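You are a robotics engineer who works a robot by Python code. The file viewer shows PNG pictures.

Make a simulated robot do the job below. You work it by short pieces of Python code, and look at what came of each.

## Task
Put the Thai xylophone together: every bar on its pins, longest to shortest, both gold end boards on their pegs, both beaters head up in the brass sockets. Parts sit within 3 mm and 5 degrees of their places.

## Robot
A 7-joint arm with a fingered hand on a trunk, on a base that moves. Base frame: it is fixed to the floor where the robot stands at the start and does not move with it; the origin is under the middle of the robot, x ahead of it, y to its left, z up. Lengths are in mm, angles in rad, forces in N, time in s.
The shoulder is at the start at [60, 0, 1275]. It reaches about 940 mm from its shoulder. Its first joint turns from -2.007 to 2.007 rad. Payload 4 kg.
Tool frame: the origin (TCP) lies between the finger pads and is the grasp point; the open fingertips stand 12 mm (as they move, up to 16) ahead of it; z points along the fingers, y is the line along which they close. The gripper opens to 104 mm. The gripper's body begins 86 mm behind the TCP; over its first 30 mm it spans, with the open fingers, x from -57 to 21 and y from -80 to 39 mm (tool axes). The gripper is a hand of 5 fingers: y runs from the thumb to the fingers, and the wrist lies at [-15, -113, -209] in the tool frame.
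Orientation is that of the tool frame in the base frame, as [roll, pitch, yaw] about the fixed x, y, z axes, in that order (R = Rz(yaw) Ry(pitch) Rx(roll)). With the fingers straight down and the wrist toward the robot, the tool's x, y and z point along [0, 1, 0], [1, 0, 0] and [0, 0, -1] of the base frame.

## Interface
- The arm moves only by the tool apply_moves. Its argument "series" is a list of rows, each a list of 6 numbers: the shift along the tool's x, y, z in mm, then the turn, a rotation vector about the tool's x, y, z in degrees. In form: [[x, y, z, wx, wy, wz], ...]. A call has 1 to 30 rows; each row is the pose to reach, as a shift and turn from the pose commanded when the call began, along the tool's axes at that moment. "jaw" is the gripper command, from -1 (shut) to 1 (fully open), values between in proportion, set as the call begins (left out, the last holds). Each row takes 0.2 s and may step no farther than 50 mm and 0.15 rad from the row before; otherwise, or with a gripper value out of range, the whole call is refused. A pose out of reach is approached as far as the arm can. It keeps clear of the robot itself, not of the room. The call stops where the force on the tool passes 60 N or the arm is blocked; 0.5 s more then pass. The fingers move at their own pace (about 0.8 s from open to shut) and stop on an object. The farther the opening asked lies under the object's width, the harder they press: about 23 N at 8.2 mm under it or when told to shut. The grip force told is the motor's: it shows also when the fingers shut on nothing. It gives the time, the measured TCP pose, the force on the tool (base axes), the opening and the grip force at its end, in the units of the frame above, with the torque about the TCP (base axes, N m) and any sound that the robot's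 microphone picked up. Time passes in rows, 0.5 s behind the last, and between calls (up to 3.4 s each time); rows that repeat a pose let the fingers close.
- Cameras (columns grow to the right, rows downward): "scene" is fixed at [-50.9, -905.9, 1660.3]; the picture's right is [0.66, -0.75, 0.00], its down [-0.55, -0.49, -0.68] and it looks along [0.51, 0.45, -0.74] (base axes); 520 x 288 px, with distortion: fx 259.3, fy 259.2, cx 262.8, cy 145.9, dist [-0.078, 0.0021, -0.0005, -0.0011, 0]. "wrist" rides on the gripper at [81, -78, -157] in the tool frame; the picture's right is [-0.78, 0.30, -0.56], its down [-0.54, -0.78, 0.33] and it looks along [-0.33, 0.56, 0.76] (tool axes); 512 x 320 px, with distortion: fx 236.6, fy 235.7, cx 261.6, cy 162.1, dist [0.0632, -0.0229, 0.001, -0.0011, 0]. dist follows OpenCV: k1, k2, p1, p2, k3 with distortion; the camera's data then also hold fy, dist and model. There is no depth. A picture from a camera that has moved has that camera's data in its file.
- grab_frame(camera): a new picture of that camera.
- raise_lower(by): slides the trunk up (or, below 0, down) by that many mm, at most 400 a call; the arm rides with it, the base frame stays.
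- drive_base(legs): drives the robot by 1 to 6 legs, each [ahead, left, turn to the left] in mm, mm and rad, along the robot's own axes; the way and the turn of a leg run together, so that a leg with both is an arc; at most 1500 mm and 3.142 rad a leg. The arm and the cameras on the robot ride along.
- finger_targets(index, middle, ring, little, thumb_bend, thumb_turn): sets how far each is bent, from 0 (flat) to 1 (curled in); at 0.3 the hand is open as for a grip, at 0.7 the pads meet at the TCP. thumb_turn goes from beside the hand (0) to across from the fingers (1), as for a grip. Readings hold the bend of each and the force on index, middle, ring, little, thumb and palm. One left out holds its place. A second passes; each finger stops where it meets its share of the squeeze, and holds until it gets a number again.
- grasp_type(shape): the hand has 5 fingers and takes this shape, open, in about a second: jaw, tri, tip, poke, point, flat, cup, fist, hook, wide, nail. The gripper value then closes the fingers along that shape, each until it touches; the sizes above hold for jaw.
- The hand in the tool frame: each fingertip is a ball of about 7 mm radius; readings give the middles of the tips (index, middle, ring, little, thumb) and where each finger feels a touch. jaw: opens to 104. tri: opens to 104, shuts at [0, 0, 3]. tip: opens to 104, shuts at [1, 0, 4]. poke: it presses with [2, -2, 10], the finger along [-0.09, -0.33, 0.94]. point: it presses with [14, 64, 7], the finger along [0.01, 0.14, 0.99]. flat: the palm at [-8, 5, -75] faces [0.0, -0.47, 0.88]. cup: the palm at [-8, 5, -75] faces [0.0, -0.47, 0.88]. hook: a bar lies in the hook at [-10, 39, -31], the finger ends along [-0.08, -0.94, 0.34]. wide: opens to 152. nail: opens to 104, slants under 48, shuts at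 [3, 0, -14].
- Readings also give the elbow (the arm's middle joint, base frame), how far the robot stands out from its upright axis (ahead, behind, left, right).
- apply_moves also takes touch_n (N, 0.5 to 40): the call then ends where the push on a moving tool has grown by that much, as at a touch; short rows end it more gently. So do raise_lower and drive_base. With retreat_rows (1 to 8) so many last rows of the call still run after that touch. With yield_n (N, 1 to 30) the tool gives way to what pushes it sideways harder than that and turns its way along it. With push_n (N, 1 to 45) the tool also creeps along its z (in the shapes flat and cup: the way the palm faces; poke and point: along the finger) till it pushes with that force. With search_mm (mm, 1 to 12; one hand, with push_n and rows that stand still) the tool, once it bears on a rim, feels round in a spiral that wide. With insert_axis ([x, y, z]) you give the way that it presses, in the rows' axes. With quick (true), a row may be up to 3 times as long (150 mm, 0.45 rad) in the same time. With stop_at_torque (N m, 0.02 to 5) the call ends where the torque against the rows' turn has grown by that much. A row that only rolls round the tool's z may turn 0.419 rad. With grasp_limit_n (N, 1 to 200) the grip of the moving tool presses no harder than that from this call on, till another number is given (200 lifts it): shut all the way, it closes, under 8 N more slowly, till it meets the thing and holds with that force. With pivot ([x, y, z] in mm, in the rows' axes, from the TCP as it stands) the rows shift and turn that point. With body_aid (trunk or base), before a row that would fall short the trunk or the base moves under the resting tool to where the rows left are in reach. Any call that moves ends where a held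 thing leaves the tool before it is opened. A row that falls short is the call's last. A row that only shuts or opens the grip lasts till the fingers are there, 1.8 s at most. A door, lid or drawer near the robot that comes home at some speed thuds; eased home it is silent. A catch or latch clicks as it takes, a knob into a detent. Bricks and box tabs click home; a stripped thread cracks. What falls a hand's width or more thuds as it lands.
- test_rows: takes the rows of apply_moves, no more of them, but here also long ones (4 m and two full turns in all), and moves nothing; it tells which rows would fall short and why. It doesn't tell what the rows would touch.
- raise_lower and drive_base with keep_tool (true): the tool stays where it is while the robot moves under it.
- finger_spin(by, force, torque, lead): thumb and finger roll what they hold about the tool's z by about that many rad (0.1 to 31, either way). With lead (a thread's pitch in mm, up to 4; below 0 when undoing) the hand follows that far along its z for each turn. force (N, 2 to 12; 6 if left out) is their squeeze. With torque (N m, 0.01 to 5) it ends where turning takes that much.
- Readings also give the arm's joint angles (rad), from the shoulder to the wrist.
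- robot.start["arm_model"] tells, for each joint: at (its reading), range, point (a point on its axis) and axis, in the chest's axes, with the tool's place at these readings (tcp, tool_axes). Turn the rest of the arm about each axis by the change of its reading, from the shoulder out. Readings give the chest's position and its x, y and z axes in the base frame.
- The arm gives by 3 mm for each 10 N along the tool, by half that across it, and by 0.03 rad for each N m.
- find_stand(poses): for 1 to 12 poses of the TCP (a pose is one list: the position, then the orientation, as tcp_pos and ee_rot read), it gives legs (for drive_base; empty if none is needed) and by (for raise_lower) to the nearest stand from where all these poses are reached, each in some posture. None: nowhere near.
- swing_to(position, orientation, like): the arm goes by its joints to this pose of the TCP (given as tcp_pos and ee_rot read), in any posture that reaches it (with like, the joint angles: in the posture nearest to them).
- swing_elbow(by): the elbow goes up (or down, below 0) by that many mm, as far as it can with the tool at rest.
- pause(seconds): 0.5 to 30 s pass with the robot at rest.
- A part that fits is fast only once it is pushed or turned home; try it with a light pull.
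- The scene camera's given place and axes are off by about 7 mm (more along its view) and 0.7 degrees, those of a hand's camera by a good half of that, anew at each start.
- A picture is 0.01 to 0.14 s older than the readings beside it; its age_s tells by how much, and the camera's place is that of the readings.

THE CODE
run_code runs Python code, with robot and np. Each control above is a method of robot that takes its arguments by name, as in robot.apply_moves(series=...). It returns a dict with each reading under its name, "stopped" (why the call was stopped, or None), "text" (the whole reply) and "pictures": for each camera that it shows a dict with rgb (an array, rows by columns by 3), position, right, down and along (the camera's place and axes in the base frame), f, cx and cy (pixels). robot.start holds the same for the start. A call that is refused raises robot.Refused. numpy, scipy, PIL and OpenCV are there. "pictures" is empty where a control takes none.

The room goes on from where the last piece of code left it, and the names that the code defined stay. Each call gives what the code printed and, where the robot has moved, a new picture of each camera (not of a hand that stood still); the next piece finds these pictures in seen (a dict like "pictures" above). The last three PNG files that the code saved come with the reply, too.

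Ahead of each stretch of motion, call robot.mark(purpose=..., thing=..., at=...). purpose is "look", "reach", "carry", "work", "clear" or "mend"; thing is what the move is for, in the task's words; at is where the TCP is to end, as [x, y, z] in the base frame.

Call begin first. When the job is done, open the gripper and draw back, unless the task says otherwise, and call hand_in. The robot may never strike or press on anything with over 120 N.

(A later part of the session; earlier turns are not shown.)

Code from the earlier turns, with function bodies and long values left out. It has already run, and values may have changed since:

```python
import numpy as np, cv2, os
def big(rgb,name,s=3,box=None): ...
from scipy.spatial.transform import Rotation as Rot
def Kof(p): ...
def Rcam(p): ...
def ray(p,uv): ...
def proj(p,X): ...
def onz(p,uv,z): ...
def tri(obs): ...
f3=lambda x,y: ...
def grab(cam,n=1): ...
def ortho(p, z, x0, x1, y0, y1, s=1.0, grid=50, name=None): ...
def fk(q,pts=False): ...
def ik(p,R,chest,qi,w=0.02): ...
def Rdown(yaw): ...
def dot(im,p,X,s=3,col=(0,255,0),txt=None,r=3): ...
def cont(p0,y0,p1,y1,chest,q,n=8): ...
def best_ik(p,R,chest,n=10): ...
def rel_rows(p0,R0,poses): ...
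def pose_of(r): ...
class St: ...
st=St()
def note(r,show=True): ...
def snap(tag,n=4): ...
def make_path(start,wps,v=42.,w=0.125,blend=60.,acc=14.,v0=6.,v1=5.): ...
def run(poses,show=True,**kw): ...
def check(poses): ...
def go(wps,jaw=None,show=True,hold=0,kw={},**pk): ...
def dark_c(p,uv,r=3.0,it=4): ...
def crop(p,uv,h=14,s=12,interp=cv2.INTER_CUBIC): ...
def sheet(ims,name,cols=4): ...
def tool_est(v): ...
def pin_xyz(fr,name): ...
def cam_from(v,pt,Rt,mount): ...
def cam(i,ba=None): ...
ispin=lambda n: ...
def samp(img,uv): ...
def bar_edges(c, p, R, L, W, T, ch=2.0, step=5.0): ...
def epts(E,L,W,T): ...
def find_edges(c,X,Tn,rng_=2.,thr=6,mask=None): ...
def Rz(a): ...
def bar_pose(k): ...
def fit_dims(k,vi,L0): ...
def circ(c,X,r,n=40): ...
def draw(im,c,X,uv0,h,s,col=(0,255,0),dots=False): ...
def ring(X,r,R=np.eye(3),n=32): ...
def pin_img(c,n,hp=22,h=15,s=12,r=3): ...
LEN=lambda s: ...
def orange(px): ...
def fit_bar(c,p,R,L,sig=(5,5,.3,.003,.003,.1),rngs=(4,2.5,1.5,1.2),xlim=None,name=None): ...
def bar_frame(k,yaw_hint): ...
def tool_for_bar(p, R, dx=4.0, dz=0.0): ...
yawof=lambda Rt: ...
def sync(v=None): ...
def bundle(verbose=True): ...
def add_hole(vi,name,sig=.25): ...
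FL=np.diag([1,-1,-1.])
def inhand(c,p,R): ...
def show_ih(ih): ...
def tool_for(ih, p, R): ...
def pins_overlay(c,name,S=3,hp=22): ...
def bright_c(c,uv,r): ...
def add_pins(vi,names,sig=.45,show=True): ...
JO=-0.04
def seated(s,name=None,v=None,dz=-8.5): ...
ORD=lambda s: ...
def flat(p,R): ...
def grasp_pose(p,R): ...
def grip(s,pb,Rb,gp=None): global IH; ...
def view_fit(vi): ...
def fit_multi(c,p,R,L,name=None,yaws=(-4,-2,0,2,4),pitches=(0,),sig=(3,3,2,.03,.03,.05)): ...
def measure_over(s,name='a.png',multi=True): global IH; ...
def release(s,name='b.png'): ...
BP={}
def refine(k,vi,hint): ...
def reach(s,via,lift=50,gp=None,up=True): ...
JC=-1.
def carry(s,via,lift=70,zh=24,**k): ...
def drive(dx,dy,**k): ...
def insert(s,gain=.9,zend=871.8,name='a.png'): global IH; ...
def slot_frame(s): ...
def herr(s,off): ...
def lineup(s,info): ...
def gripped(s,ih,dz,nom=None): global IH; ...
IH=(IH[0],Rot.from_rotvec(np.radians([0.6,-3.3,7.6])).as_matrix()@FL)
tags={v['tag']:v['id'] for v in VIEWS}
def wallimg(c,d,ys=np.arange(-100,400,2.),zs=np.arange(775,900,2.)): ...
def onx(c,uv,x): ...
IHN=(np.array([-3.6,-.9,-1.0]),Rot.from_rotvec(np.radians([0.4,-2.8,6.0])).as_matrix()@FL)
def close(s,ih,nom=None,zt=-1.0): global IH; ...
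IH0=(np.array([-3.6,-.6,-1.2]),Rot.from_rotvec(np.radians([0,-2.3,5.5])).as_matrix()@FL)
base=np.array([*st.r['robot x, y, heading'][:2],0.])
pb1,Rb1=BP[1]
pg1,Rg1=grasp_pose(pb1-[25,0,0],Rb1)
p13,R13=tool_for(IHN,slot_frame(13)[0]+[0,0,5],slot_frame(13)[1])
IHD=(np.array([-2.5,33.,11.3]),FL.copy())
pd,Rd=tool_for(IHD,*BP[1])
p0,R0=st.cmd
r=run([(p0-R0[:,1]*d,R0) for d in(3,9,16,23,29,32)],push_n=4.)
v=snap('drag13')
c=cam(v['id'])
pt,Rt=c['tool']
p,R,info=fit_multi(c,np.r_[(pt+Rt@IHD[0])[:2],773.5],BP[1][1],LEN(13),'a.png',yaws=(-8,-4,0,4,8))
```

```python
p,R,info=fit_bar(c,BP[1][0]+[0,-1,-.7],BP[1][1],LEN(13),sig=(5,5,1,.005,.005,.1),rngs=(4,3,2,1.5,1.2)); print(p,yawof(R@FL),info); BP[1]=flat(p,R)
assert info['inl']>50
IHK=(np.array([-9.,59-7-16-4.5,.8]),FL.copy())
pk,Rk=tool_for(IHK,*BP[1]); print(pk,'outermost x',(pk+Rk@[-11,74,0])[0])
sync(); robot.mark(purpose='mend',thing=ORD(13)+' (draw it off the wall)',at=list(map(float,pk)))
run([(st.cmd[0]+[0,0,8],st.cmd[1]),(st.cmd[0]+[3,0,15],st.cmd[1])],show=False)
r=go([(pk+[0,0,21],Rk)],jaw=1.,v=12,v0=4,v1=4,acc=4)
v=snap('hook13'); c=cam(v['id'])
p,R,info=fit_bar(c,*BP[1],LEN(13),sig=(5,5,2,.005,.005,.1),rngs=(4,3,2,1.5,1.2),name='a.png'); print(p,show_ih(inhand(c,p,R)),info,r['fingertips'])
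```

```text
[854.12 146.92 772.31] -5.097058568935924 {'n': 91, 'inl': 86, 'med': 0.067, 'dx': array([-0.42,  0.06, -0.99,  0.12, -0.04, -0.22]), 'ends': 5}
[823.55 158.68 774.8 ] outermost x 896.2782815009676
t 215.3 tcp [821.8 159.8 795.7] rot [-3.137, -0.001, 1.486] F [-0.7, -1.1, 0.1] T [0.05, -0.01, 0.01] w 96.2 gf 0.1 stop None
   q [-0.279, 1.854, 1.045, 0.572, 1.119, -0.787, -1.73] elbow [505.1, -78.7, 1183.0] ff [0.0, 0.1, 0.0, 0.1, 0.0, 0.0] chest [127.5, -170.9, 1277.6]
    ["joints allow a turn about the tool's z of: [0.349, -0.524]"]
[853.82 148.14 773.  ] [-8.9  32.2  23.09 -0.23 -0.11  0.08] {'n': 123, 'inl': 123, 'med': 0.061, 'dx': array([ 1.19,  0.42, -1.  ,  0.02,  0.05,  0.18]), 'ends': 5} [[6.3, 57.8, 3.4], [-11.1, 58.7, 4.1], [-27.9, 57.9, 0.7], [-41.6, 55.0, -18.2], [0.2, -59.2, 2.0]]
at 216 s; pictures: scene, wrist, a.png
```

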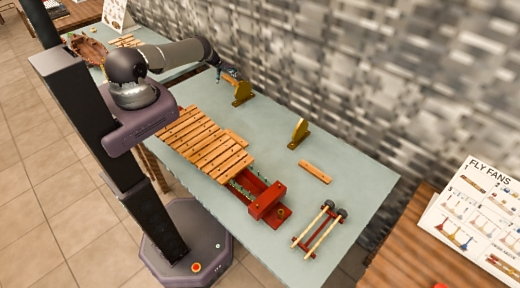

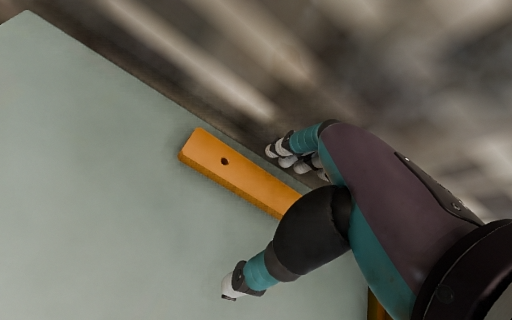

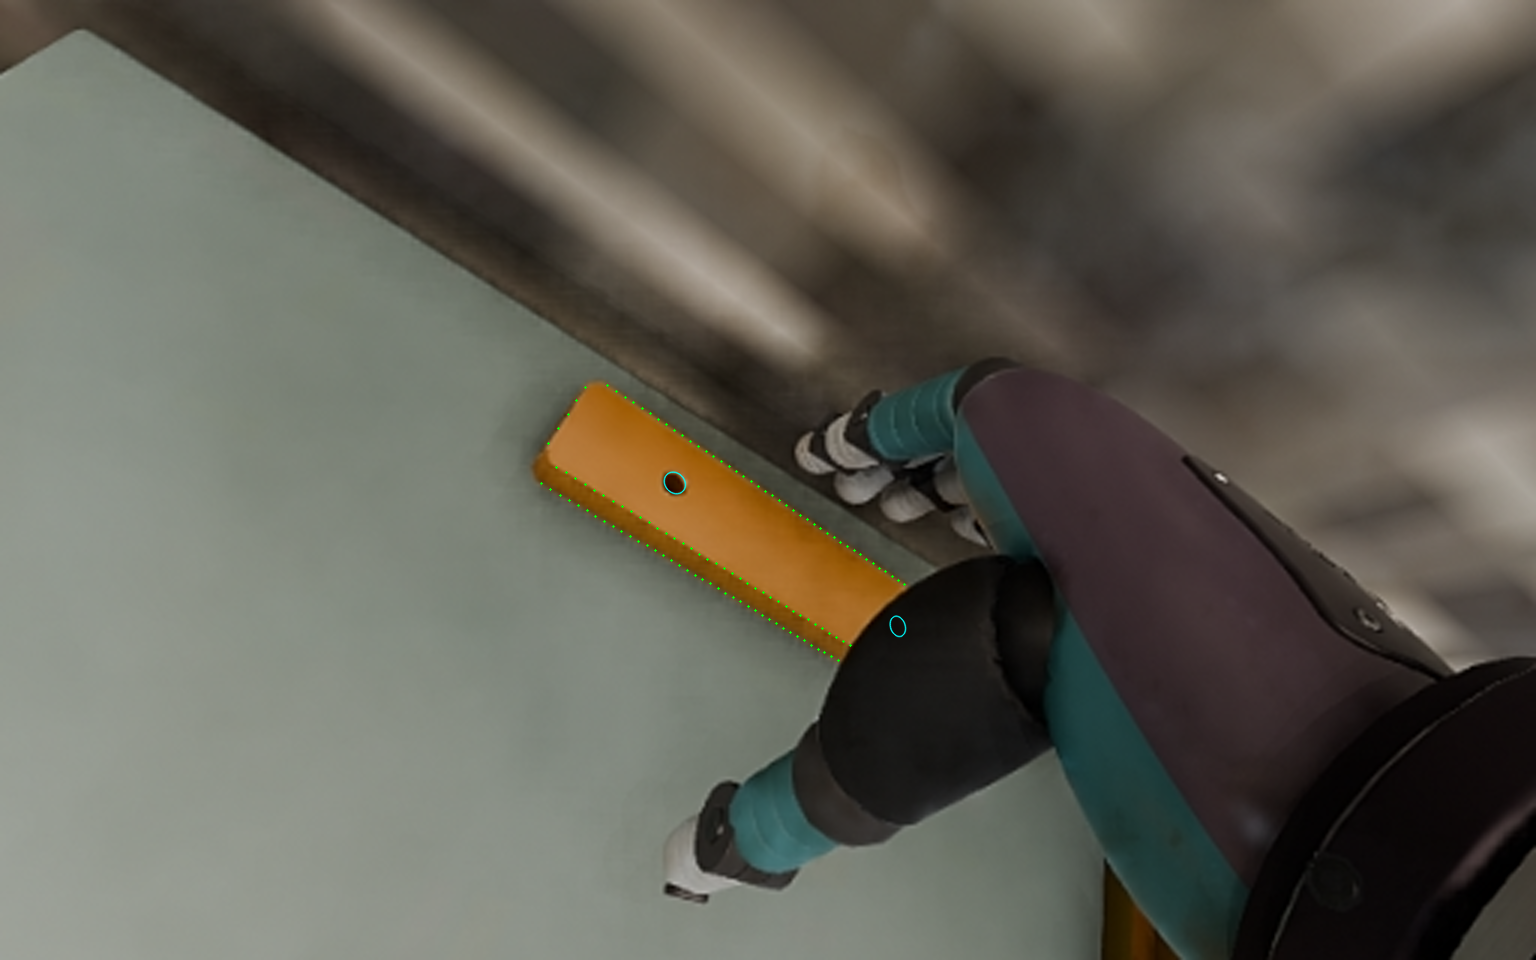

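```python
sync(); p0,R0=st.cmd; y=R0[:,1]; lo=np.r_[p0[:2],775.]+y*.8
robot.mark(purpose='work',thing=ORD(13)+' (draw it off the wall)',at=list(map(float,lo-y*39)))
r=run([(p0+y*.8-[0,0,d],R0) for d in(5,10,15)]+[(lo+[0,0,1],R0),(lo-y*1,R0)]+[(lo-y*d,R0) for d in(5,10,15,20,25,30,35,39)],touch_n=8.)
v=snap('drag13b'); c=cam(v['id']); pt,Rt=c['tool']
p,R,info=fit_multi(c,np.r_[(pt+Rt@[-9,35.5,0])[:2],773.],BP[1][1],LEN(13),'a.png',yaws=(-6,-3,0,3,6)); print(p,show_ih(inhand(c,p,R)),info)
```

```text
t 218.8 tcp [785.8 162.  775. ] rot [-3.138, -0.004, 1.479] F [-0.5, -0.2, 0.1] T [0.0, -0.02, 0.01] w 97.7 gf 0.2 stop None
   q [-0.253, 1.848, 0.979, 0.724, 1.03, -0.817, -1.536] elbow [511.4, -85.0, 1184.8] ff [0.2, 0.1, 0.1, 0.0, 0.0, 0.1] chest [127.4, -170.9, 1277.6]
    ["joints allow a turn about the tool's z of: [0.524, -0.698]"]
[820.88 149.1  772.15] [-9.92 36.04  1.67 -0.18 -0.33 -3.79] {'n': 118, 'inl': 116, 'med': 0.06, 'dx': array([ 0.  , -0.12, -0.21, -0.06, -0.05,  0.02]), 'ends': 6, 'hole': np.float64(0.8)}
at 219 s; pictures: scene, wrist, a.png
```

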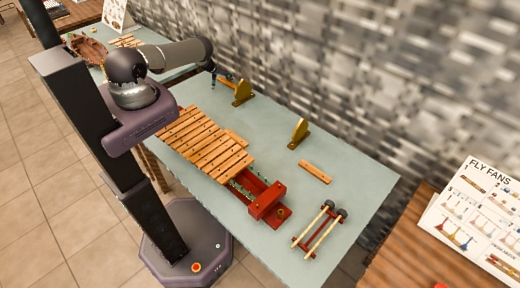

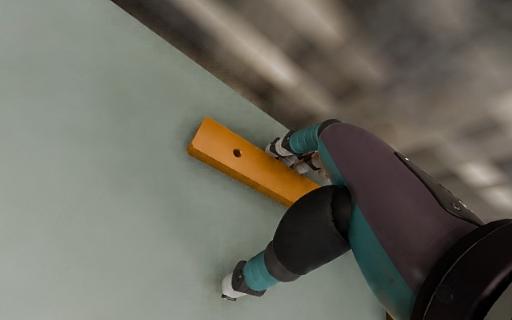

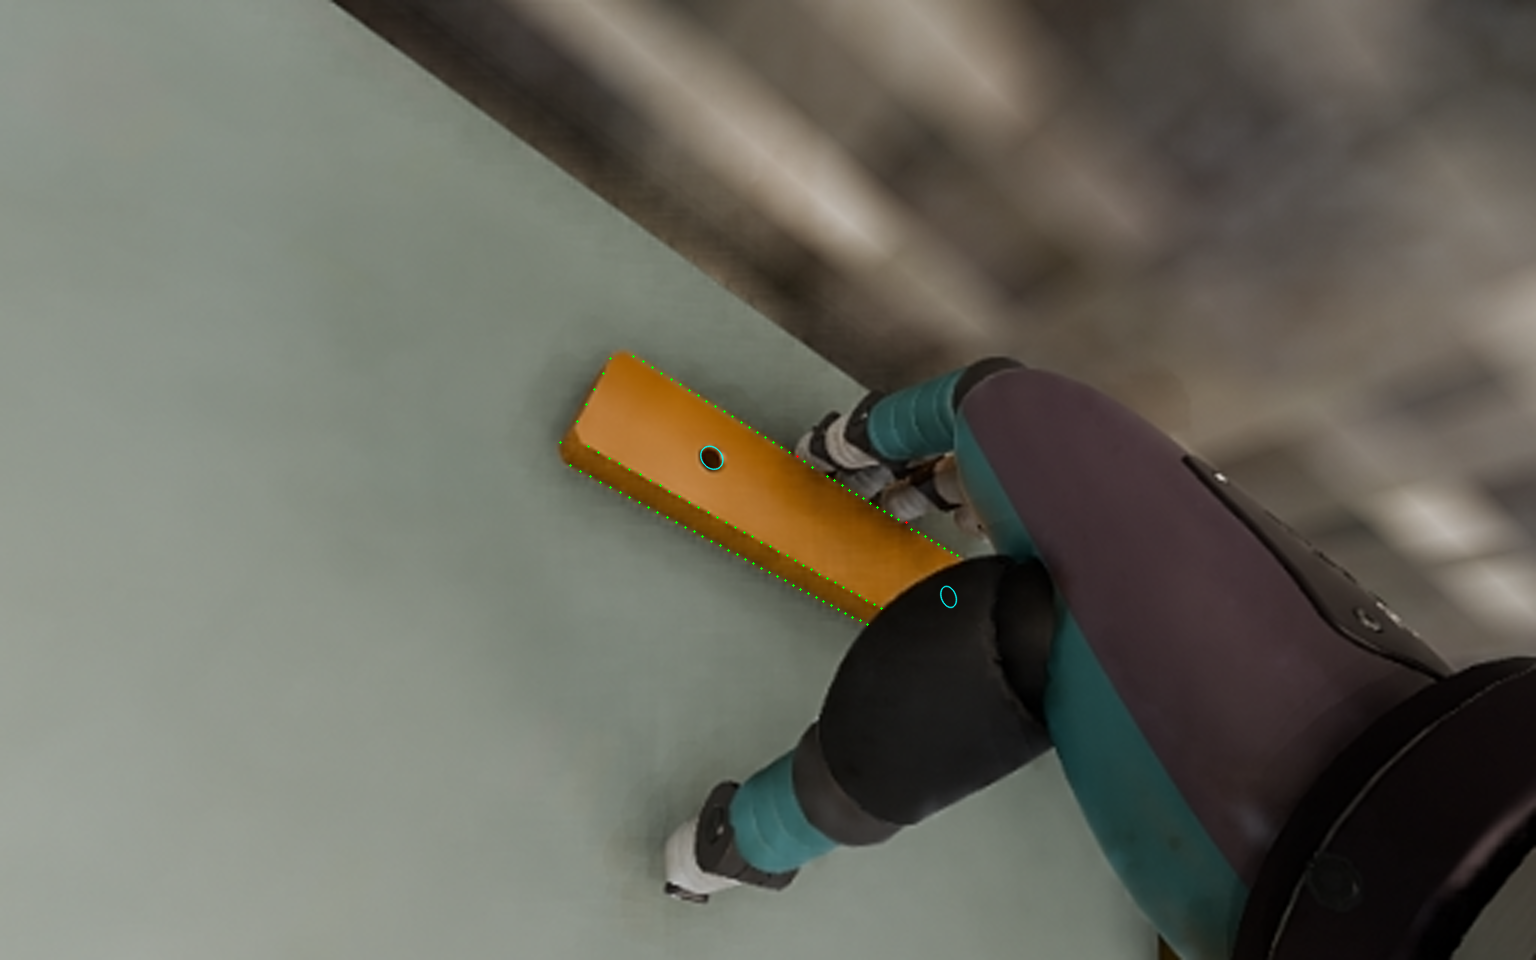

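```python
BP[1]=flat(p,R); pg,Rg=grasp_pose(*BP[1]); sync()
robot.mark(purpose='reach',thing=ORD(13),at=list(map(float,pg)))
r=go([(pg+[0,0,4],Rg)],v=14,acc=5,v0=4,v1=4,show=False); print(r['tcp_pos'],r['finger forces'],r['wrist_force'])
r=run([(pg+[0,0,d],Rg) for d in(3,1.2,0)],jaw=JO,show=False); print(r['tcp_pos'],r['finger forces'],r['wrist_force'],r['grip_width'])
v=snap('at13'); c=cam(v['id'])
p,R,info=fit_bar(c,*BP[1],LEN(13),sig=(5,5,2,.005,.005,.1),rngs=(5,3,2,1.5,1.2),name='b.png'); ih=inhand(c,p,R); print('bar in tool',show_ih(ih),info['inl'],info['n'],info['ends'])
assert info['inl']>.8*info['n'] and abs(ih[0][1])<5 and abs(ih[0][2])<3.5
g=close(13,ih)
```

```text
[821.1, 154.2, 777.3] [0.0, 0.0, 0.0, 0.1, 0.0, 0.0] [0.8, -0.2, 0.2]
[820.9, 153.4, 774.0] [0.0, 0.0, 0.0, 0.0, 0.0, 0.1] [-0.1, 0.1, -0.2] 49.4
bar in tool [-4.12 -0.65  0.84  0.2  -2.45  5.72] 115 115 8
dz 1.84 [-0. -0.  0.]
grip 27.1 19.5 [0.1, 3.0, 0.3, 0.0, 1.4, 0.0] [0.6, 0.5, 2.0] ['touch: [-, [-13.2, 12.5, 8.4], [-26.5, 9.1, 0.5], -, [-0.2, -19.5, 2.9]]']
gripped [-4.18 -3.92 -0.9   0.31 -2.48  5.62] 104 107
at 224 s; pictures: scene, wrist, b.png, a.png
```

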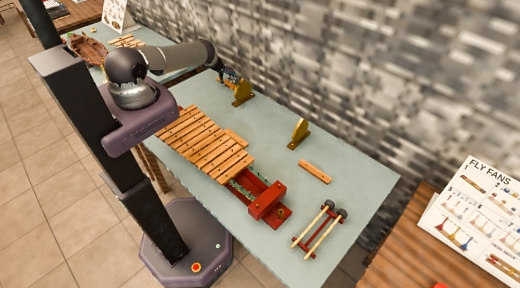

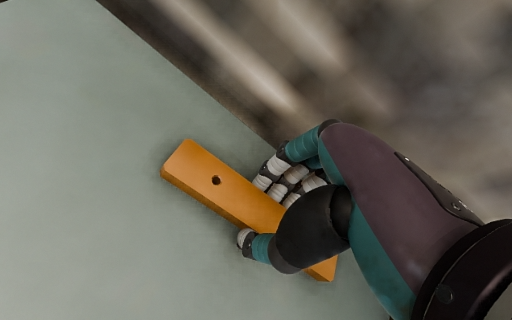

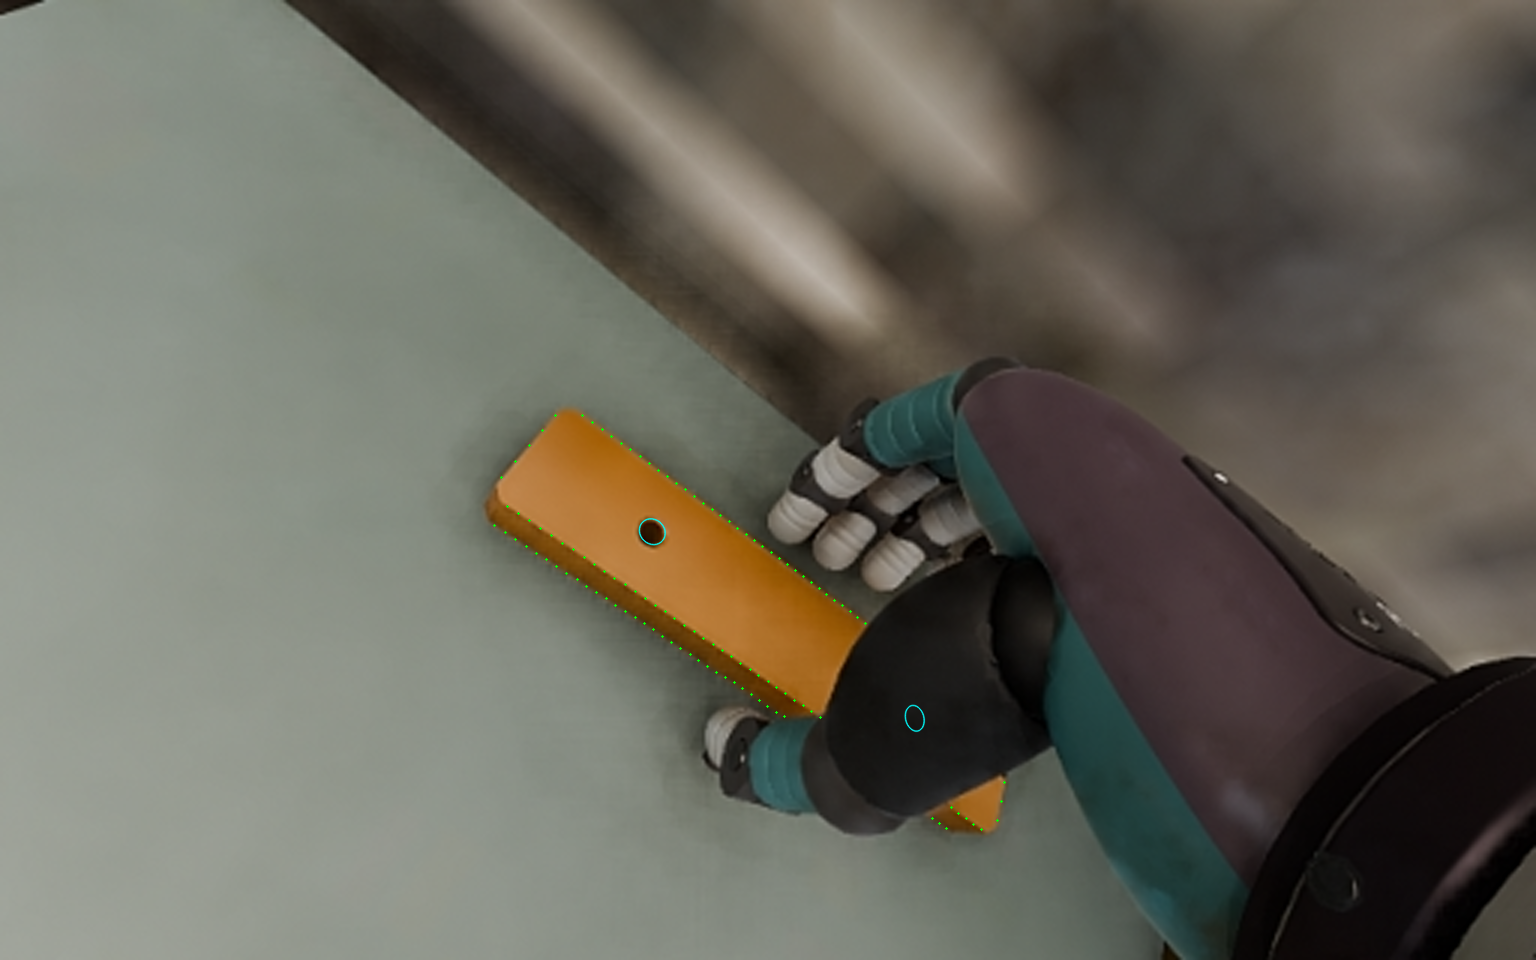

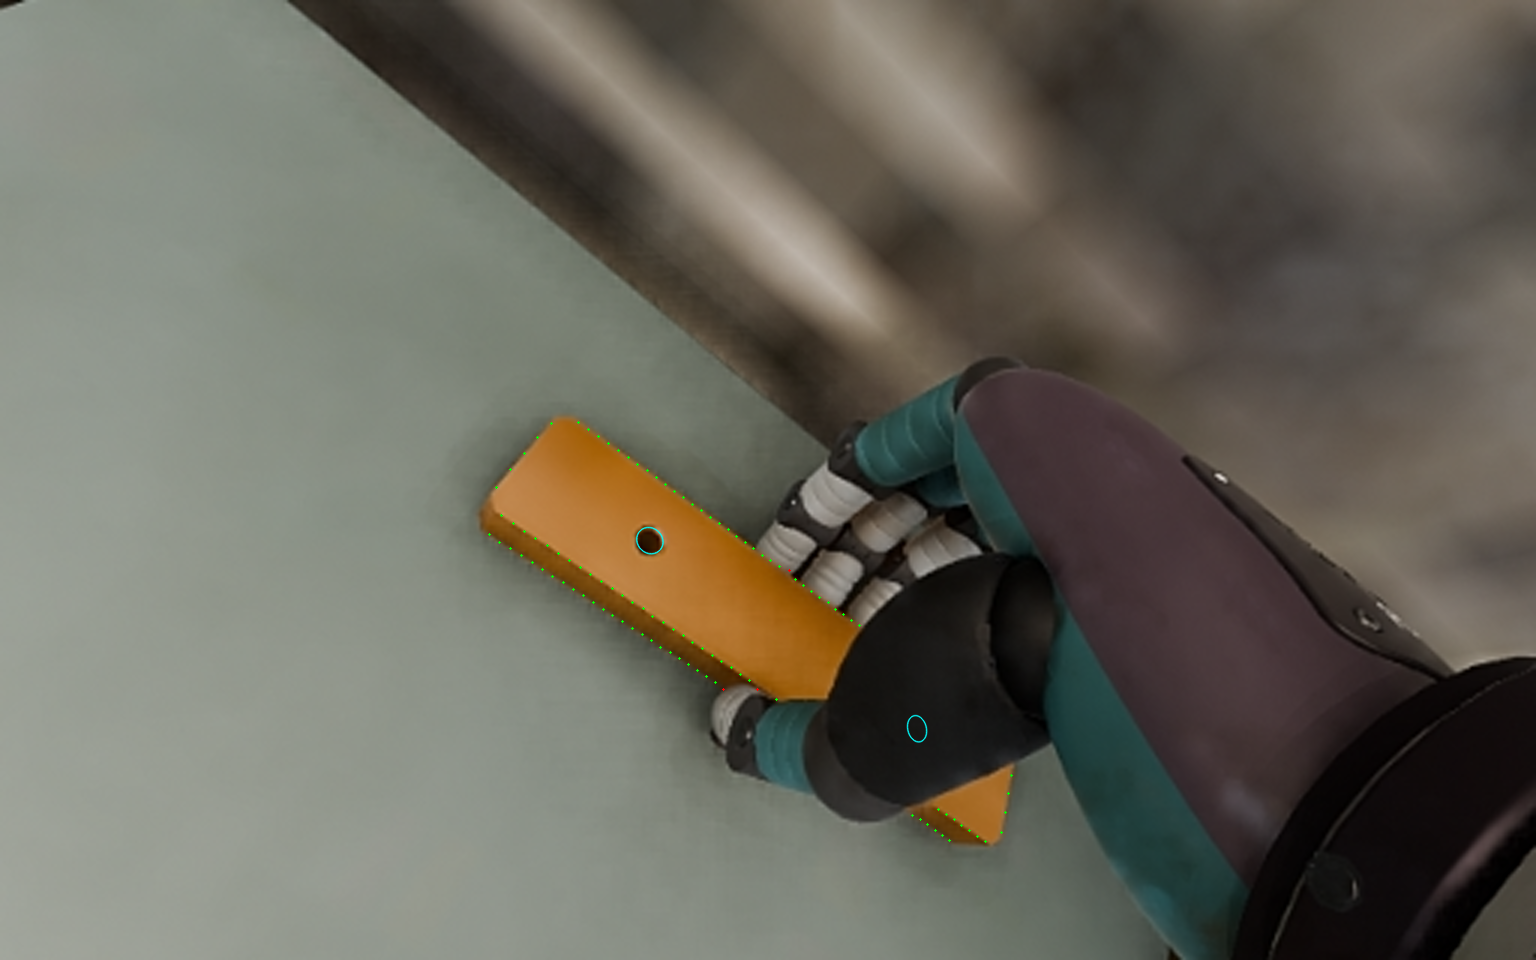

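```python
note(robot.pause(seconds=.5),False)
g=gripped(13,ih,1.8); assert st.r['finger forces'][4]>12 and g[0][2]<.3
a=show_ih(g); IH=(IH[0],Rot.from_rotvec(np.radians([a[3],a[4]-.2,min(a[5],6.2)])).as_matrix()@FL)
carry(13,[([600,90,915],Rdown(15),110)],lift=90,zh=24)
info=measure_over(13,'c.png')
```

```text
grip 20.6 22.5 [14.1, 4.8, 3.9, 0.1, 23.3, 0.0] [-0.9, -1.0, 2.1] ['touch: [[6.4, 13.0, 4.0], [-10.3, 11.6, 4.3], [-26.3, 10.6, 1.3], -, [0.8, -19.0, 3.3]]']
gripped [-3.8  -2.74 -0.82  0.18 -2.64  7.62] 106 109
t 232.1 tcp [ 346.4 -449.4  908.6] rot [3.132, -0.057, -3.083] F [0.6, 0.9, -0.8] T [0.0, -0.01, 0.03] w 19.0 gf 22.9 stop None
   q [1.576, 1.21, 0.59, 1.693, -0.424, 1.054, -2.403] elbow [184.4, -500.5, 1400.7] ff [14.4, 5.0, 5.0, 0.0, 24.5, 0.1] chest [125.0, -174.2, 1278.1]
    ['touch: [[7.5, 13.5, 5.4], [-9.6, 13.4, 3.7], [-27.7, 12.2, -0.4], -, [-0.3, -18.6, 3.3]]', "joints allow a turn about the tool's z of: [1.396, -1.745]"]
t 232.9 tcp [ 341.8 -452.3  889.2] rot [3.13, -0.056, -3.076] F [-0.1, 0.3, 0.0] T [-0.01, -0.02, 0.01] w 19.0 gf 22.7 stop None
   q [1.567, 1.258, 0.567, 1.656, -0.442, 1.044, -2.421] elbow [188.7, -507.2, 1383.0] ff [14.7, 4.7, 4.7, 0.0, 24.3, 0.0] chest [125.0, -174.3, 1278.1]
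    ['touch: [[7.9, 13.5, 4.9], [-10.2, 13.7, 4.2], [-26.8, 12.3, 0.4], -, [-0.6, -19.4, 3.3]]', "joints allow a turn about the tool's z of: [1.396, -1.571]"]
view corr [0.03 0.22 0.24 0.09 0.1  0.04] res [ 0.17 -0.33  0.07  0.06  0.01  0.13 -0.17 -0.07]
in hand [-4.17 -2.45 -0.68  0.64 -3.2   4.16] 97 102 9 0.75
bar off [-1.29  0.55 20.86 -0.08  0.02  2.  ]
at 233 s; pictures: scene, wrist, a.png, c.png
```

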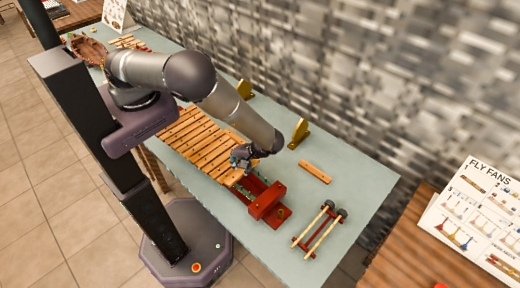

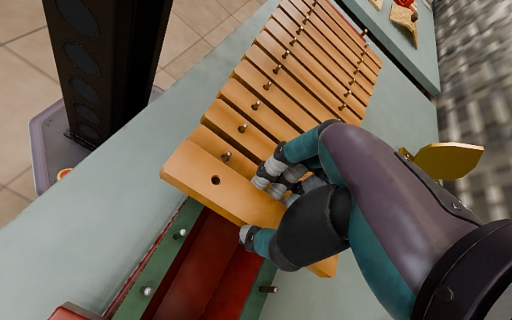

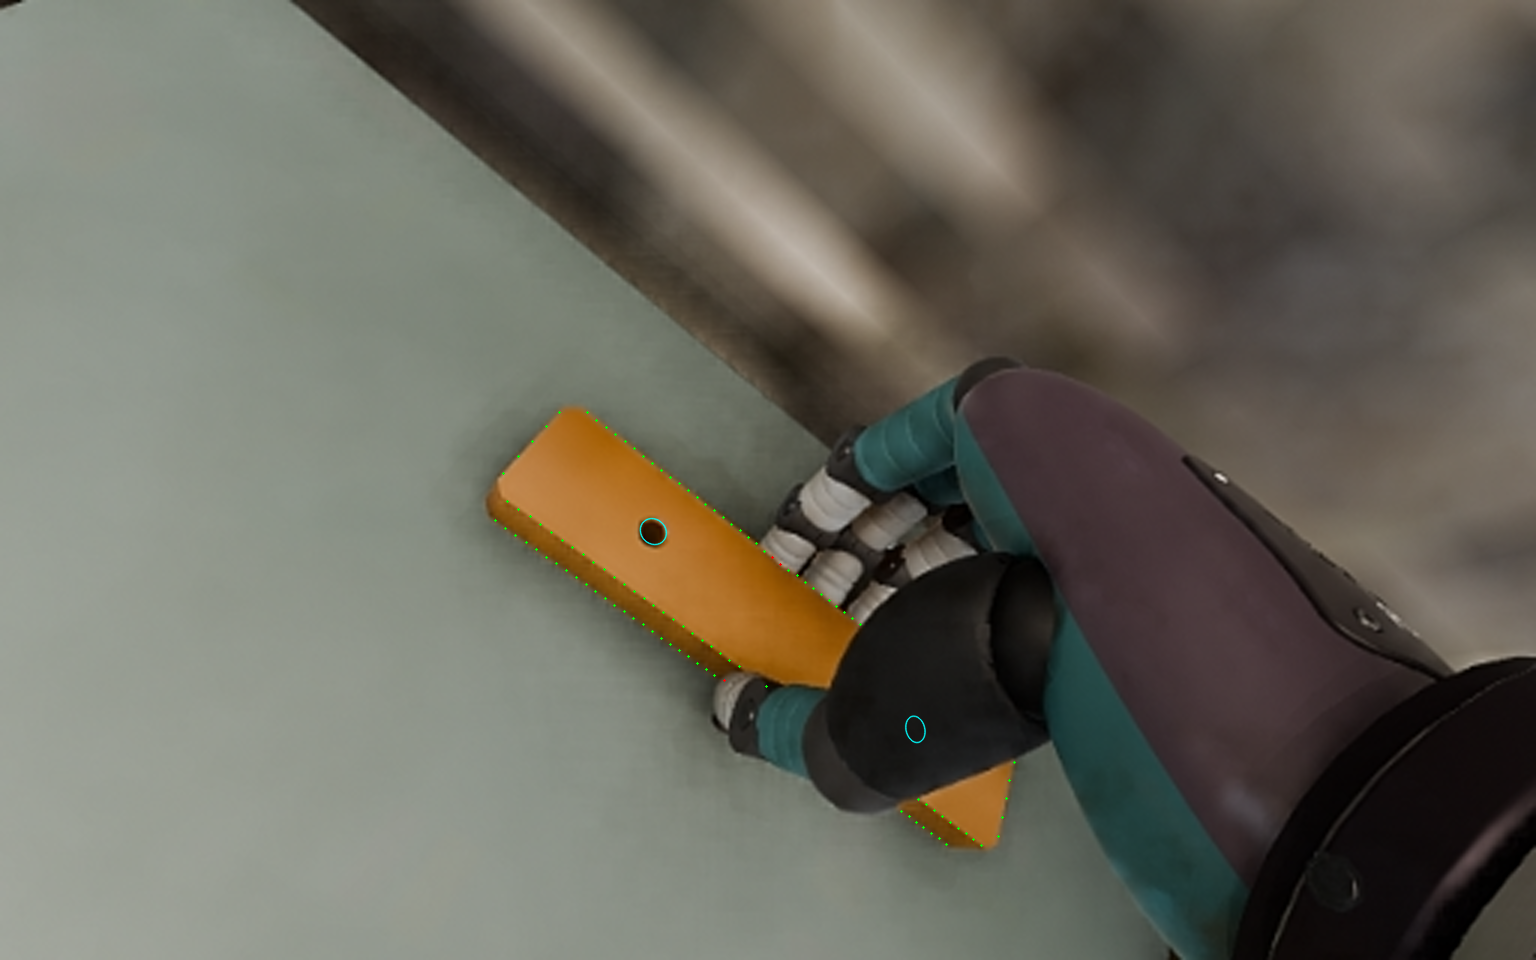

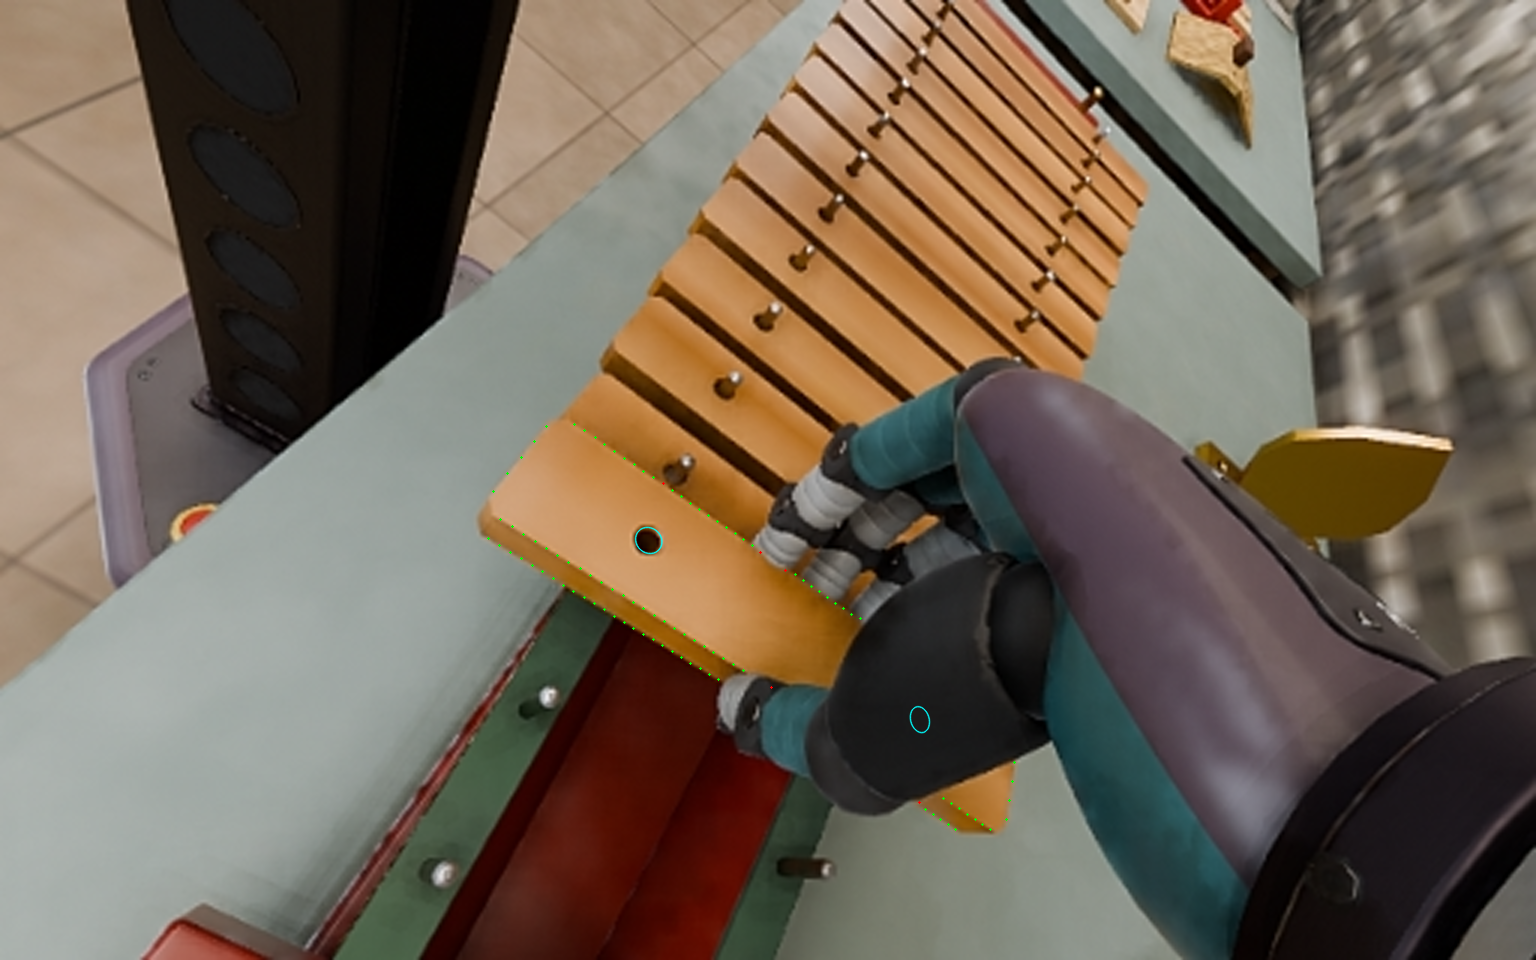

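```python
def close(s,ih,nom=None,zt=-.9):
    global IH
    F=sum(st.r['finger forces'][:5])
    dz=-(F*.25+.2) if F>1.2 else (float(np.clip(ih[0][2]-zt,0,1.6)) if (nom is None and F<.5) else 0.)
    e=ih[0]-IH0[0]; e[2]=0; e=e*.8 if np.linalg.norm(e)>2.5 else e*0
    r=run([(st.cmd[0]-[0,0,dz]+st.cmd[1]@e,st.cmd[1])]*4,show=False,jaw=JC); print('dz',round(dz,2),e)
    if r['finger forces'][4]<12:
        up=.5 if r['wrist_force'][2]>2.5 else 0; dz-=up
        r=run([(st.cmd[0]+[0,0,up],st.cmd[1])],show=False); print('waited',up)
    g=gripped(s,(ih[0]-e,ih[1]),dz,nom); assert st.r['finger forces'][4]>12
    a=show_ih(g); IH=(IH[0],Rot.from_rotvec(np.radians([a[3]+.2,a[4]-.2,min(a[5],5.7)])).as_matrix()@FL)
    return g
info=lineup(13,info)
assert insert(13,gain=.75,zend=872.8)
assert release(13)
ih,info=reach(14,[([520,-590,910],Rdown(25),60)])
assert info['inl']>.8*info['n'] and abs(ih[0][1])<5 and abs(ih[0][2])<3.5
g=close(14,ih); assert g[0][2]<0.3
carry(14,[],lift=135,zh=24)
info=measure_over(14,'c.png')
```

```text
view corr [ 0.13  0.91 -0.03  0.05 -0.02 -0.01] res [ 0.12  0.06 -0.05  0.13  0.01 -0.11  0.03 -0.17]
in hand [-3.78 -2.48 -0.68  0.64 -3.2   4.63] 96 101 9 0.66
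bar off [ 0.66 -0.49 19.49  0.    0.07 -0.45]
hole error 1.06
insert [344.9, -453.6, 882.0] F [0.3, -1.0, -0.3] T [-0.03, 0.0, -0.02] [15.2, 3.9, 3.3, 0.1, 22.9, 0.0] stopped in row 5: the force on the tool changed by as much as was asked; the commanded pose now lies on the row's line, as far along as the tool got
view corr [0.52 0.4  0.28 0.19 0.13 0.04] res [ 0.26 -0.27  0.15  0.07 -0.02  0.03  0.11  0.19 -0.27 -0.2 ]
in hand [-3.35 -3.12 -0.96  0.19 -4.42  8.05] 101 107
bar off [ 0.47 -1.08 14.2   0.33 -1.16 -3.85]
Traceback (most recent call last):
  File "code62", line 15, in <module>
    assert insert(13,gain=.75,zend=872.8)
           ~~~~~~^^^^^^^^^^^^^^^^^^^^^^^^
AssertionError
at 235 s; pictures: scene, wrist, c.png, a.png
```

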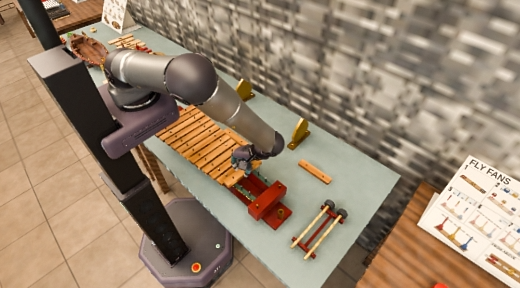

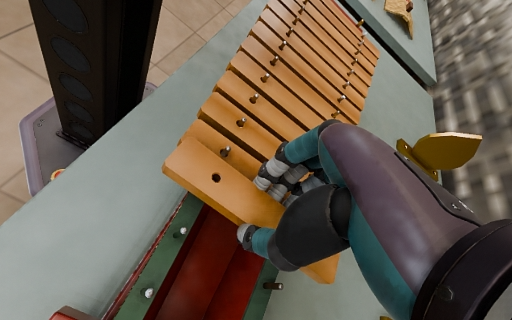

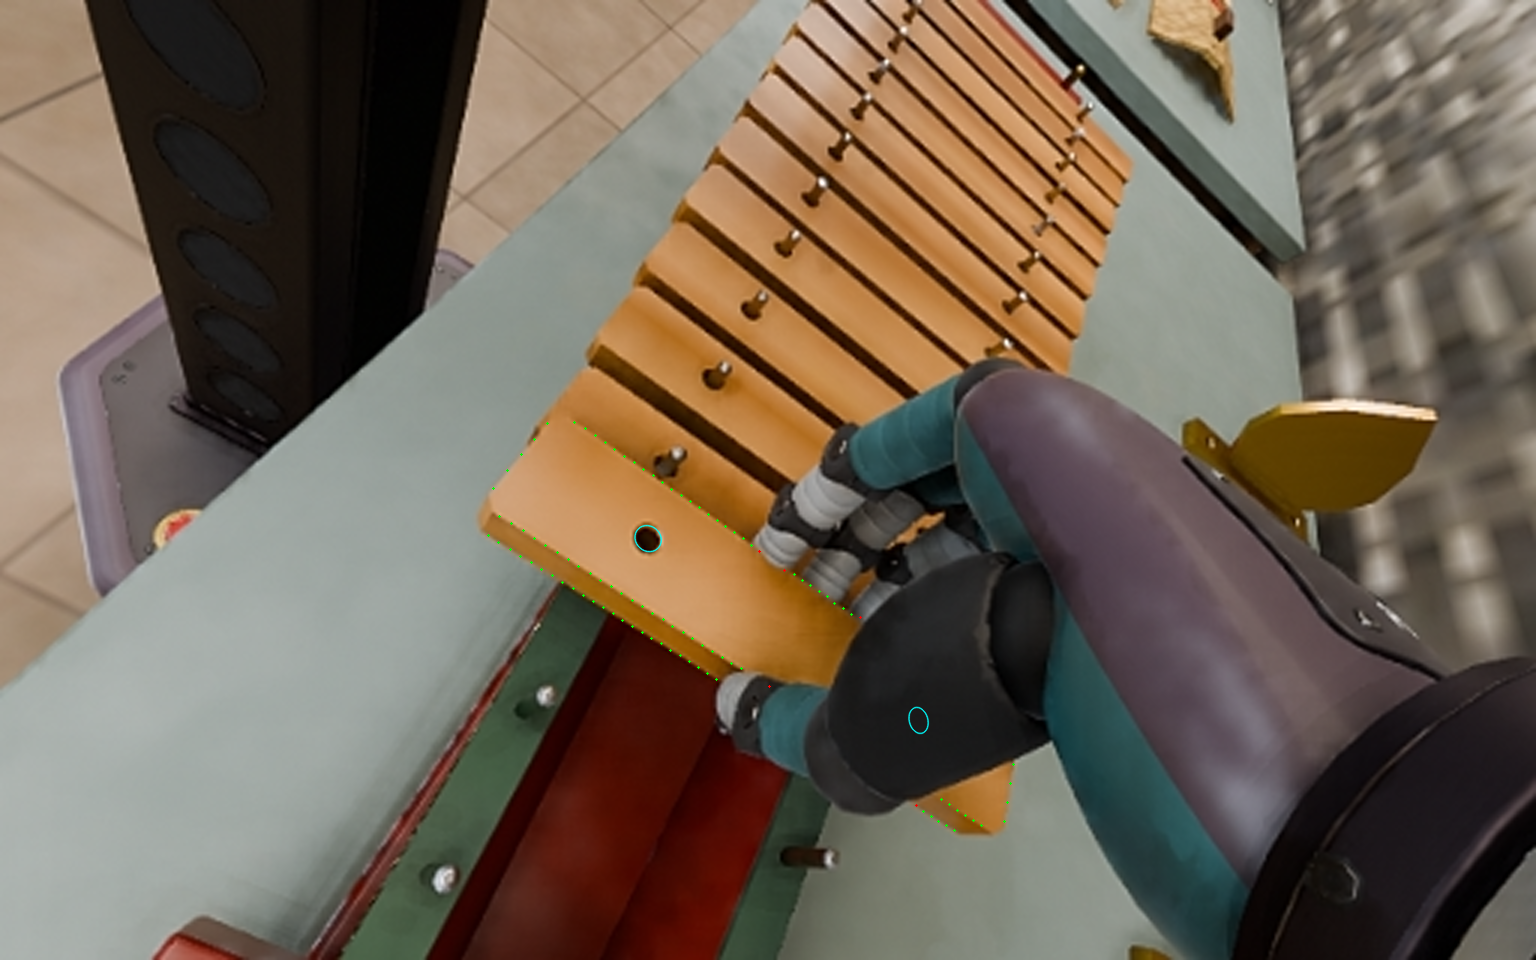

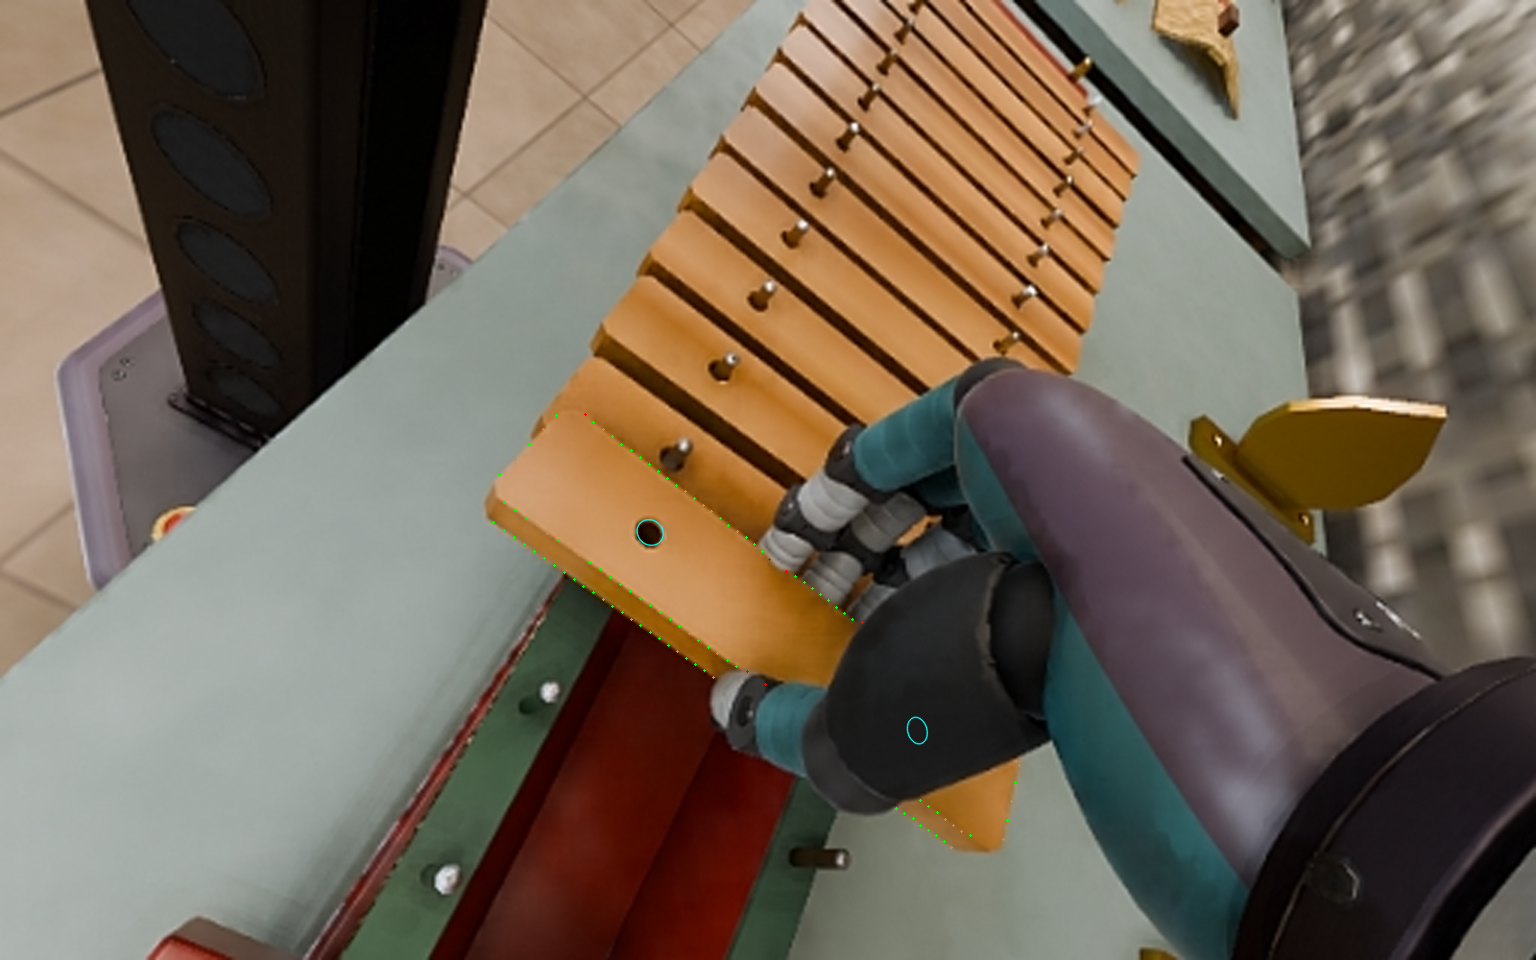

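```python
sync(); ps,Rs=slot_frame(13); pa,Ra=tool_for(IH,ps+[0,0,18.5],Rs)
robot.mark(purpose='mend',thing=ORD(13),at=list(map(float,pa)))
p0,R0=st.cmd
r=run([(p0+[0,0,3.5],R0),(pa,Ra),(pa,Ra)])
info=measure_over(13,'c.png'); print(r['fingertips'],r['bend'])
note(robot.pause(seconds=.6),False); info=measure_over(13,'c.png'); print(st.r['fingertips'],st.r['finger forces'])
```

```text
t 236.1 tcp [ 344.4 -451.4  888.5] rot [3.133, -0.071, -3.036] F [0.4, 0.2, -0.3] T [0.0, -0.02, 0.02] w 19.1 gf 22.9 stop None
   q [1.536, 1.262, 0.559, 1.648, -0.459, 1.052, -2.419] elbow [197.4, -507.5, 1384.4] ff [15.2, 4.1, 4.0, 0.0, 23.3, 0.1] chest [125.0, -174.2, 1278.1]
    ['touch: [[7.0, 14.4, 3.5], [-10.7, 12.0, 3.4], [-26.2, 9.5, 0.1], -, [1.1, -18.3, 3.4]]', "joints allow a turn about the tool's z of: [1.571, -1.571]"]
view corr [-0.35  0.21 -1.34  0.01  0.01 -0.21] res [-0.08  0.35  0.15  0.04 -0.06 -0.23 -0.19 -0.04]
in hand [-3.93 -2.89 -0.76  0.2  -3.38  6.77] 101 104 10 0.72
bar off [-0.11  1.2  18.65  0.03  0.72  1.63]
[[6.4, 17.8, 4.3], [-10.7, 16.7, 4.0], [-26.4, 15.3, -0.6], [-42.4, 12.4, -11.9], [1.3, -23.6, 2.3]] [0.61, 0.62, 0.65, 0.67, 0.58, 1.0]
view corr [-0.42  0.27 -1.19  0.01  0.   -0.16] res [-0.1   0.32  0.16  0.11 -0.09 -0.26 -0.14 -0.11]
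in hand [-3.92 -2.9  -0.78  0.13 -3.38  6.75] 101 104 10 0.73
bar off [-0.12  0.99 18.78  0.04  0.71  1.63]
[[6.4, 17.8, 4.3], [-10.7, 16.7, 4.0], [-26.4, 15.3, -0.6], [-42.4, 12.4, -11.9], [1.3, -23.6, 2.3]] [15.0, 4.1, 4.0, 0.1, 23.4, 0.1]
at 237 s; pictures: scene, wrist, c.png
```

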